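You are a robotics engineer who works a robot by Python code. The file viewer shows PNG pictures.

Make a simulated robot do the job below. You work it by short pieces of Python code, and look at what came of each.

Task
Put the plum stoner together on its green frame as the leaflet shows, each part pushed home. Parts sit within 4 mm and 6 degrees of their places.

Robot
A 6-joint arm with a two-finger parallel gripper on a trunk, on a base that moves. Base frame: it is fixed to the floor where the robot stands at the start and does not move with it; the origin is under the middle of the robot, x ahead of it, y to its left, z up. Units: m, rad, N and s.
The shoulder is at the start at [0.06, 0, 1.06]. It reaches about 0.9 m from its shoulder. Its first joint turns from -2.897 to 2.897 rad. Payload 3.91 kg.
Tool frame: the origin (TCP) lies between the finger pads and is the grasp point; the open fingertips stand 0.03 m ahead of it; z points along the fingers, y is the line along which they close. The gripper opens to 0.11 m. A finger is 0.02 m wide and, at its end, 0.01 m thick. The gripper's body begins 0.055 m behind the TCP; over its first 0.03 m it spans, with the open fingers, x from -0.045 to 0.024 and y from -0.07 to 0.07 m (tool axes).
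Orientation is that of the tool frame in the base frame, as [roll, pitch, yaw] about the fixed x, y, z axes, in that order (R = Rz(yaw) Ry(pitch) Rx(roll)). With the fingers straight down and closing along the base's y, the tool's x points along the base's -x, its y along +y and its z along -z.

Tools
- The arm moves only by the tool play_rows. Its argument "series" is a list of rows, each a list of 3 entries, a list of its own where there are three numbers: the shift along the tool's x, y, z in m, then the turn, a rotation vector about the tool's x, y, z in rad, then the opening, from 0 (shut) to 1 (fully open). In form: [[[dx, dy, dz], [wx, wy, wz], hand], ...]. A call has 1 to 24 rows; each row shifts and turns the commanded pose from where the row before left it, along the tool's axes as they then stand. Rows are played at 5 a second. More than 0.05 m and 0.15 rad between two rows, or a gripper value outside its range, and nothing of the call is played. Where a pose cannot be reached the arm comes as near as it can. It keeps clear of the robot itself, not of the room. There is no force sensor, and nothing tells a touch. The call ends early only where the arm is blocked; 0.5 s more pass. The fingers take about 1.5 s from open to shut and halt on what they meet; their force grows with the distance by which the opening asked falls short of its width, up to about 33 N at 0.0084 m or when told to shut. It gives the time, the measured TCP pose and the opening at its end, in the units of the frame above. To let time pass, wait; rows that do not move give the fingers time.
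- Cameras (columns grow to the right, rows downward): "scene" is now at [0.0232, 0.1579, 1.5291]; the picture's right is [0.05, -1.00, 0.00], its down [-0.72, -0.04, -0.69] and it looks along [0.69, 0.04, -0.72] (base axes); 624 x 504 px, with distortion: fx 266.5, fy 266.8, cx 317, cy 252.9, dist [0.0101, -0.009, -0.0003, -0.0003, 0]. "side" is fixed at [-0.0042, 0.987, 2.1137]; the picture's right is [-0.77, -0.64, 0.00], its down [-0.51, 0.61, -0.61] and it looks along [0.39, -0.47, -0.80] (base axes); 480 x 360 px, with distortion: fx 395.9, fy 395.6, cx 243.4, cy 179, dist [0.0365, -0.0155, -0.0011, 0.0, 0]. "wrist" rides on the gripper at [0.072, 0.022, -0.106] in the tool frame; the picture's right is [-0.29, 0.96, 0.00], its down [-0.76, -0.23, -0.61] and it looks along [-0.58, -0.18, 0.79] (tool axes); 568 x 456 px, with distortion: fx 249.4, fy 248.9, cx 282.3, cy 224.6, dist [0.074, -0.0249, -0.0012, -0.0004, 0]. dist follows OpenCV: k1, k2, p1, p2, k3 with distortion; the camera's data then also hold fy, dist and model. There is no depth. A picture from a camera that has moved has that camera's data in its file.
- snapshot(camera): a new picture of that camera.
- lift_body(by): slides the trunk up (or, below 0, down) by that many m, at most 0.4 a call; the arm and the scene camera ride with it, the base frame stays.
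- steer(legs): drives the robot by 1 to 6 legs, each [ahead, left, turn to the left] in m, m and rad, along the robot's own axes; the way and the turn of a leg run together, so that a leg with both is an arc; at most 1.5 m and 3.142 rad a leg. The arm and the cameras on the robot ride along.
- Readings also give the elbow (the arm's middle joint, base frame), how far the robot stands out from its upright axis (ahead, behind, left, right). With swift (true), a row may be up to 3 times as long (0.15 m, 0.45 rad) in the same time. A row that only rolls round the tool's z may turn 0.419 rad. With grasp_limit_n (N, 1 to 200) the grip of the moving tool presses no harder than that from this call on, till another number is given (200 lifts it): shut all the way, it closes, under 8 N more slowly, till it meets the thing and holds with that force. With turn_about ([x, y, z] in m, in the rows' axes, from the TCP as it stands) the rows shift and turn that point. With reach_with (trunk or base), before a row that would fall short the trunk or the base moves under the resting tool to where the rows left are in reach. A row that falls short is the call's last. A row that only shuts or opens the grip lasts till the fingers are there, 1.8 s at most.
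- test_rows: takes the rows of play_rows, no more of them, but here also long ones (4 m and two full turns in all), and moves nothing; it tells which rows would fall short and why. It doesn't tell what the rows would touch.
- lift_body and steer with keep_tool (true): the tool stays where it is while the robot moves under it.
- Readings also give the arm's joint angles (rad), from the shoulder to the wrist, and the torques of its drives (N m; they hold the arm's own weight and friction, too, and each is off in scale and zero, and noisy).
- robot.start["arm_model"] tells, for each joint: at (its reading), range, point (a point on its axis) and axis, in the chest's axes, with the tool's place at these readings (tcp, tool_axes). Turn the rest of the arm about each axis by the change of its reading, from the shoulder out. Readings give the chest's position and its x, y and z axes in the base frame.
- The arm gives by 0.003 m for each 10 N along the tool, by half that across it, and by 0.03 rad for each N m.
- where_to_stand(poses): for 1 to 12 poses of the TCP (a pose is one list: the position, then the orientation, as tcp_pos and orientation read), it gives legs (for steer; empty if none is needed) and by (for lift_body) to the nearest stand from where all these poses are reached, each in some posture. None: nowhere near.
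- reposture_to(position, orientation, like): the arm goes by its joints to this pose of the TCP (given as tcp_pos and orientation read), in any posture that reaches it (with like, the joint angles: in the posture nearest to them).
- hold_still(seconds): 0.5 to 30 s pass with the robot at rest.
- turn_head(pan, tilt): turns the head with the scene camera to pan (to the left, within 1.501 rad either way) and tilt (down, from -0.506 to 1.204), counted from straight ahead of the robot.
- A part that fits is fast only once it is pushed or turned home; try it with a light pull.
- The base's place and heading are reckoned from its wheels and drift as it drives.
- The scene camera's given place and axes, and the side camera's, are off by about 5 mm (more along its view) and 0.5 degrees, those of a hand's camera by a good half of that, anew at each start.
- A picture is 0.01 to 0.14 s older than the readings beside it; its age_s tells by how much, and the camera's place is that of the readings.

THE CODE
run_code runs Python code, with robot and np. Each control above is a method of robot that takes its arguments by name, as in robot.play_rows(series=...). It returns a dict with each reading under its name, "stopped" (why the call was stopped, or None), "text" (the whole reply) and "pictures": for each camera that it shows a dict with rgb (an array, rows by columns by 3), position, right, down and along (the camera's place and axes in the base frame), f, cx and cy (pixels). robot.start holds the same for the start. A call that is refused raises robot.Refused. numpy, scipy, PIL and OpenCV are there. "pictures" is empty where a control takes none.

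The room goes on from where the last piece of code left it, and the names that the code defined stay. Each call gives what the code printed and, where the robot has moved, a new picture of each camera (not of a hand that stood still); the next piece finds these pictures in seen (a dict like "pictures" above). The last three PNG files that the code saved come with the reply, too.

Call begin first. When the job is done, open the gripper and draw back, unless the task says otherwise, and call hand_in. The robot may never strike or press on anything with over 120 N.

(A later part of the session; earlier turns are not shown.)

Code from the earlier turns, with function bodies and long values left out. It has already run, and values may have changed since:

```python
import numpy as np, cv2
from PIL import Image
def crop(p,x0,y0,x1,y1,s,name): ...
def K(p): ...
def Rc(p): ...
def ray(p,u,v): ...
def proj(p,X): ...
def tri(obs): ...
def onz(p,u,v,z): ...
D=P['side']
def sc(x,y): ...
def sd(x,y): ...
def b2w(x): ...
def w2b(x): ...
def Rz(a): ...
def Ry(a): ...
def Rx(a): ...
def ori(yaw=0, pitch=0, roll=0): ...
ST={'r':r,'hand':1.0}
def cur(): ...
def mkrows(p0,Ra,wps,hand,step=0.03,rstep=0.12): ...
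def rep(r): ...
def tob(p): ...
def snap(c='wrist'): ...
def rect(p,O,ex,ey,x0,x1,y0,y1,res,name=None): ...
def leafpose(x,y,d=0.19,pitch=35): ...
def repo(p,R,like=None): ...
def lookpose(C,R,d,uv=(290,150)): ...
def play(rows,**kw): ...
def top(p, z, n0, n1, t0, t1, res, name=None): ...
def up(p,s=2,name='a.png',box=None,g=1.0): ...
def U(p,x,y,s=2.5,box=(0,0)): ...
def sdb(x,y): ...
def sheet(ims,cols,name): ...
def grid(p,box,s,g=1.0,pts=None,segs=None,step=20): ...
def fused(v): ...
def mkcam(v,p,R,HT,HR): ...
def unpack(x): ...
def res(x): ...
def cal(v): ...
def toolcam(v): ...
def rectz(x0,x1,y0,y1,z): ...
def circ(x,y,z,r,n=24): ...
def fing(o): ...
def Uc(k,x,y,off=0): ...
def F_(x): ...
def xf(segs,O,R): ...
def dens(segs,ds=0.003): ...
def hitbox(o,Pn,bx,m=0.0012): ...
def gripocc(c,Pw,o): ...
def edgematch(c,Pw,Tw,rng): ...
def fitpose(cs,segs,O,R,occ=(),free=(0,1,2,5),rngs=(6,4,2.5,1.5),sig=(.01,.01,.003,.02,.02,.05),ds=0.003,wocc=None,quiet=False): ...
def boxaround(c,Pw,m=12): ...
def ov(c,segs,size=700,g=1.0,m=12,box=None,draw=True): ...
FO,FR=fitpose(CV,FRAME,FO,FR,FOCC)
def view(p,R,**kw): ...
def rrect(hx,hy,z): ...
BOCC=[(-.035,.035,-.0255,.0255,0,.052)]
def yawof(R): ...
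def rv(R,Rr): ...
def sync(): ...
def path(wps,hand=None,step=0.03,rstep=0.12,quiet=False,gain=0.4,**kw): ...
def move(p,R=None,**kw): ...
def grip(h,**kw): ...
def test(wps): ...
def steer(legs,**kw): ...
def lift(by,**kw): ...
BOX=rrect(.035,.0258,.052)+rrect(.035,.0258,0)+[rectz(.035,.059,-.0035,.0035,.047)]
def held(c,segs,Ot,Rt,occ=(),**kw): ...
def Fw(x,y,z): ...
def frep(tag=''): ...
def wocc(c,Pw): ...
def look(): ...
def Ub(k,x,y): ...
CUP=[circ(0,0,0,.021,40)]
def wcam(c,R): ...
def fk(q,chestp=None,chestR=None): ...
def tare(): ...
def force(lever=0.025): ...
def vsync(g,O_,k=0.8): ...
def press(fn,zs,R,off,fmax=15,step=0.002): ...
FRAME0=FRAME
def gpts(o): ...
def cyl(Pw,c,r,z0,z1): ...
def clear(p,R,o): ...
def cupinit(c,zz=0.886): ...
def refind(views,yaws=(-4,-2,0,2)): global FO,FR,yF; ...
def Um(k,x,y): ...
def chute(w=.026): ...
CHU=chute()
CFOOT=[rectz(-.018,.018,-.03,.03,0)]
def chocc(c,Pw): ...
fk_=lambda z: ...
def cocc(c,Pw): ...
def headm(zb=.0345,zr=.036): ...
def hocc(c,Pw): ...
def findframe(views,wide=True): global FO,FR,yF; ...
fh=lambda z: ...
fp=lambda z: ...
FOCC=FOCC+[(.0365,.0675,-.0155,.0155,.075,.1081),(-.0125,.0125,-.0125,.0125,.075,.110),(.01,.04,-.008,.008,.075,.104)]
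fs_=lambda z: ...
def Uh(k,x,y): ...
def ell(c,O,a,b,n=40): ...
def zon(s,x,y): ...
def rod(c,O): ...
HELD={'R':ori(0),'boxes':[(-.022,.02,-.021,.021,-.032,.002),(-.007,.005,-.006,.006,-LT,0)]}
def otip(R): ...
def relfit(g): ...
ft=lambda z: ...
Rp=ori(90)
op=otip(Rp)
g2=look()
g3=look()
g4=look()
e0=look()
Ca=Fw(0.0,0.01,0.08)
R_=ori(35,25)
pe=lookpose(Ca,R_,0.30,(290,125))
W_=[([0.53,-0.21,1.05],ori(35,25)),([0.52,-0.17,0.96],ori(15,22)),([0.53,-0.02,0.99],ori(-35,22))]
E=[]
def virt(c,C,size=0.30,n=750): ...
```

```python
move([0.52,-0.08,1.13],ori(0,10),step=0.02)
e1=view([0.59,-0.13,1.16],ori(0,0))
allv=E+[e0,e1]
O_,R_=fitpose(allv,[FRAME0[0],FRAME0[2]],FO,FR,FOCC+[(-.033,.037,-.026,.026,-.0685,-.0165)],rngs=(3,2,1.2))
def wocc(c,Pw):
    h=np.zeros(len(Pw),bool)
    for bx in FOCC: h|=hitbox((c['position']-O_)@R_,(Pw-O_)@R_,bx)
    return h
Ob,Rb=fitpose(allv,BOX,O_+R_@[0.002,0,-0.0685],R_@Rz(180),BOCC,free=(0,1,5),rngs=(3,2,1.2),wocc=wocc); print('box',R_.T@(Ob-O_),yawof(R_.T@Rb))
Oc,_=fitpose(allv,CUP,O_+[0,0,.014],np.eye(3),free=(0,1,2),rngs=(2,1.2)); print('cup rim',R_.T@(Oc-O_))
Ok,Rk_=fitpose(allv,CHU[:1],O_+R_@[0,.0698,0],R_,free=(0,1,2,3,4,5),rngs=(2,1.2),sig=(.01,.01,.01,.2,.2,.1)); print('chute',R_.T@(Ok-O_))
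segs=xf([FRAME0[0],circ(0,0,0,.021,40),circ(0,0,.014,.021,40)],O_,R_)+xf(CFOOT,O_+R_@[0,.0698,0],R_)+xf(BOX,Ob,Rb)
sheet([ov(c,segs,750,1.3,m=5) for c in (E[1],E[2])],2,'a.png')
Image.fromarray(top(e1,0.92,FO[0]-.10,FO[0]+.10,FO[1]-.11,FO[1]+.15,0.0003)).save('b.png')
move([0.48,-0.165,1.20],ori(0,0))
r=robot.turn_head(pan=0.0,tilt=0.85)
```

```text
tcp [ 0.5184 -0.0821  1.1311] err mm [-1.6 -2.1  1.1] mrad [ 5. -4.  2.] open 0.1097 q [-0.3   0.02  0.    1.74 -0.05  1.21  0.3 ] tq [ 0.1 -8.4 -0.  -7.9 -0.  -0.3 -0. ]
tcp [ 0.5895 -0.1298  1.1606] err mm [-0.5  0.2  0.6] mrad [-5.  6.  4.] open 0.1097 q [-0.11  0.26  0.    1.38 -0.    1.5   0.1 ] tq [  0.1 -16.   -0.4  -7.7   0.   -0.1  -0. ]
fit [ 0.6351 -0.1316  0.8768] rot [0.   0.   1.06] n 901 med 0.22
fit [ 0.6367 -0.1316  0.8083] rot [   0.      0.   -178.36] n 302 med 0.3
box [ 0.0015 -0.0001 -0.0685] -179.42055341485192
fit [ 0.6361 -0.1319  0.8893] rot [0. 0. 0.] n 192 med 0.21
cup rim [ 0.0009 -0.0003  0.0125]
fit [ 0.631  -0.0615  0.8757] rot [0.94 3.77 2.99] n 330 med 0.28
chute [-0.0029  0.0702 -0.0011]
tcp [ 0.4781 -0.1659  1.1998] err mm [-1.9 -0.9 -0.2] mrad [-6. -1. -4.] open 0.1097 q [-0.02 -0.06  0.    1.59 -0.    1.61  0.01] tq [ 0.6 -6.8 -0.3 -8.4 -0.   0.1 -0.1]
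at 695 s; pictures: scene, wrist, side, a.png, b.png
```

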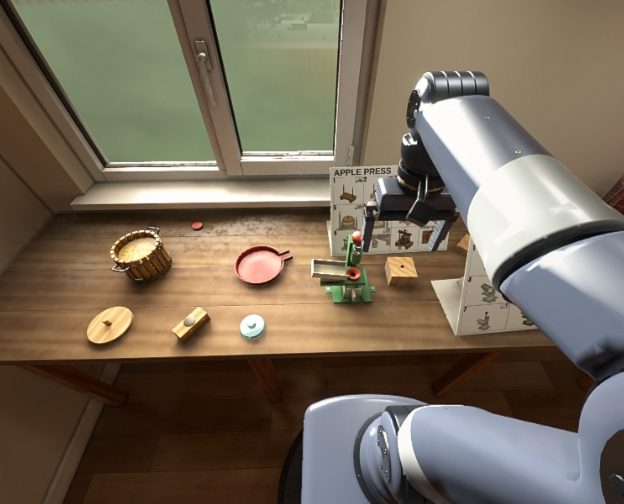

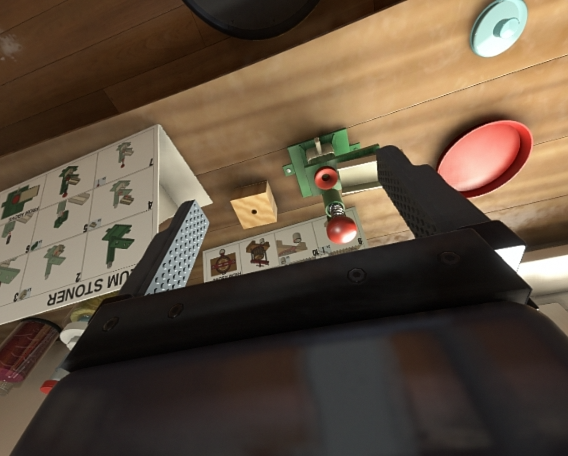

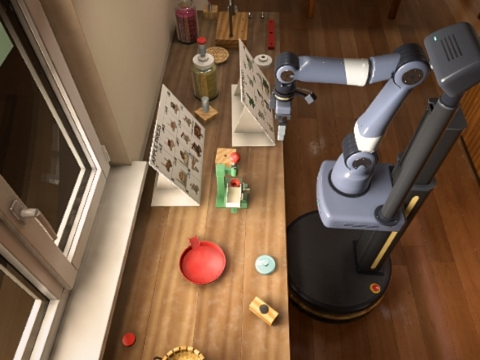

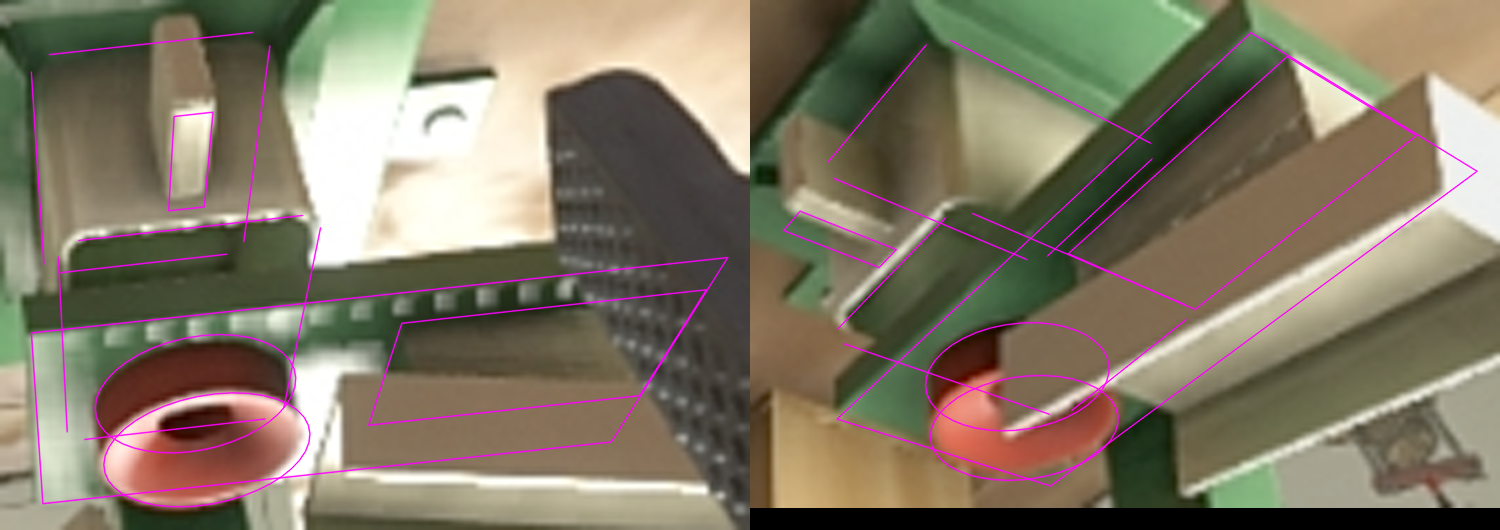

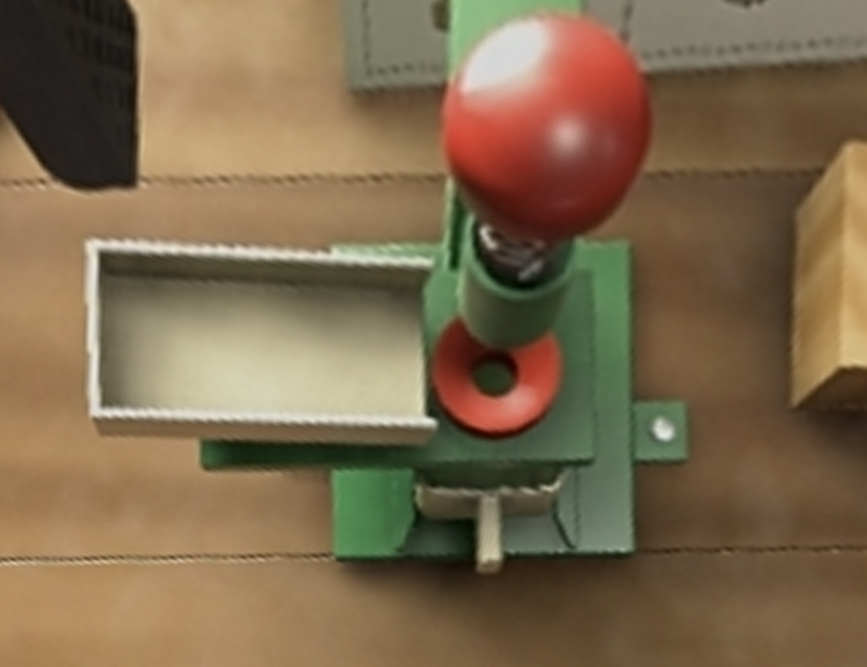

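```python
Ok,Rk_=fitpose(allv,CHU[:1],O_+R_@[0,.0698,0],R_,free=(0,1,2,5),rngs=(1.5,1)); print('chute',R_.T@(Ok-O_),yawof(R_.T@Rk_))
sheet([ov(c,xf(CHU,O_+R_@[0,.0698,-0.0005],R_),480,1.2,m=8) for c in (E[0],E[2],e1)],3,'a.png')
d1=snap('side'); a0=D['rgb'][:, 100:300]; a1=d1['rgb'][:,100:300]
df=np.clip(np.abs(a0.astype(float)-a1*(a0.mean()/a1.mean()))*3,0,255).astype(np.uint8)
sheet([cv2.resize(np.ascontiguousarray(x),None,fx=2.6,fy=2.6,interpolation=cv2.INTER_CUBIC) for x in (a0,a1,df)],3,'b.png')
print(ST['r']['opening'],cur()[0])
```

```text
fit [ 0.6354 -0.0616  0.875 ] rot [0.   0.   1.28] n 320 med 0.18
chute [ 0.0016  0.07   -0.0018] 0.22256555377959422
0.1097 [ 0.4781 -0.1659  1.1998]
at 695 s; pictures: a.png, b.png
```

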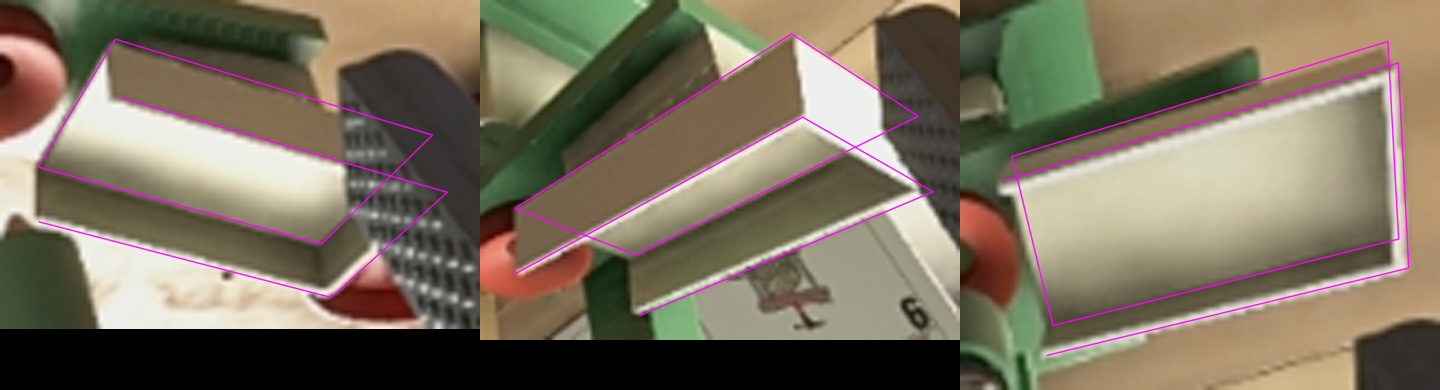

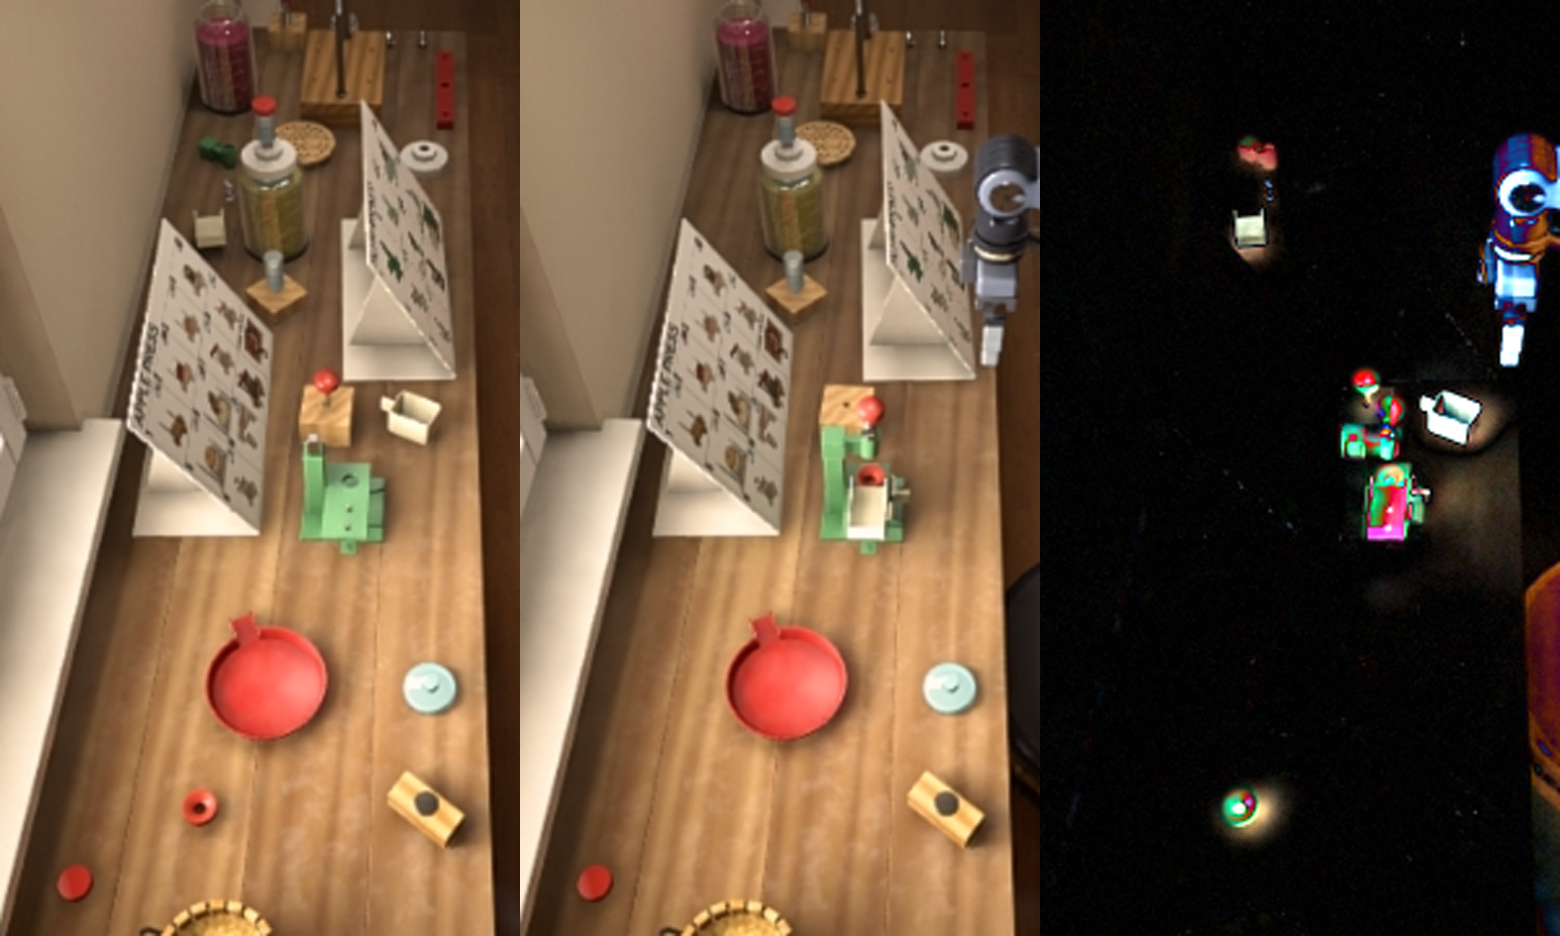

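Request:
hand_in()

```text
Handed in.
```

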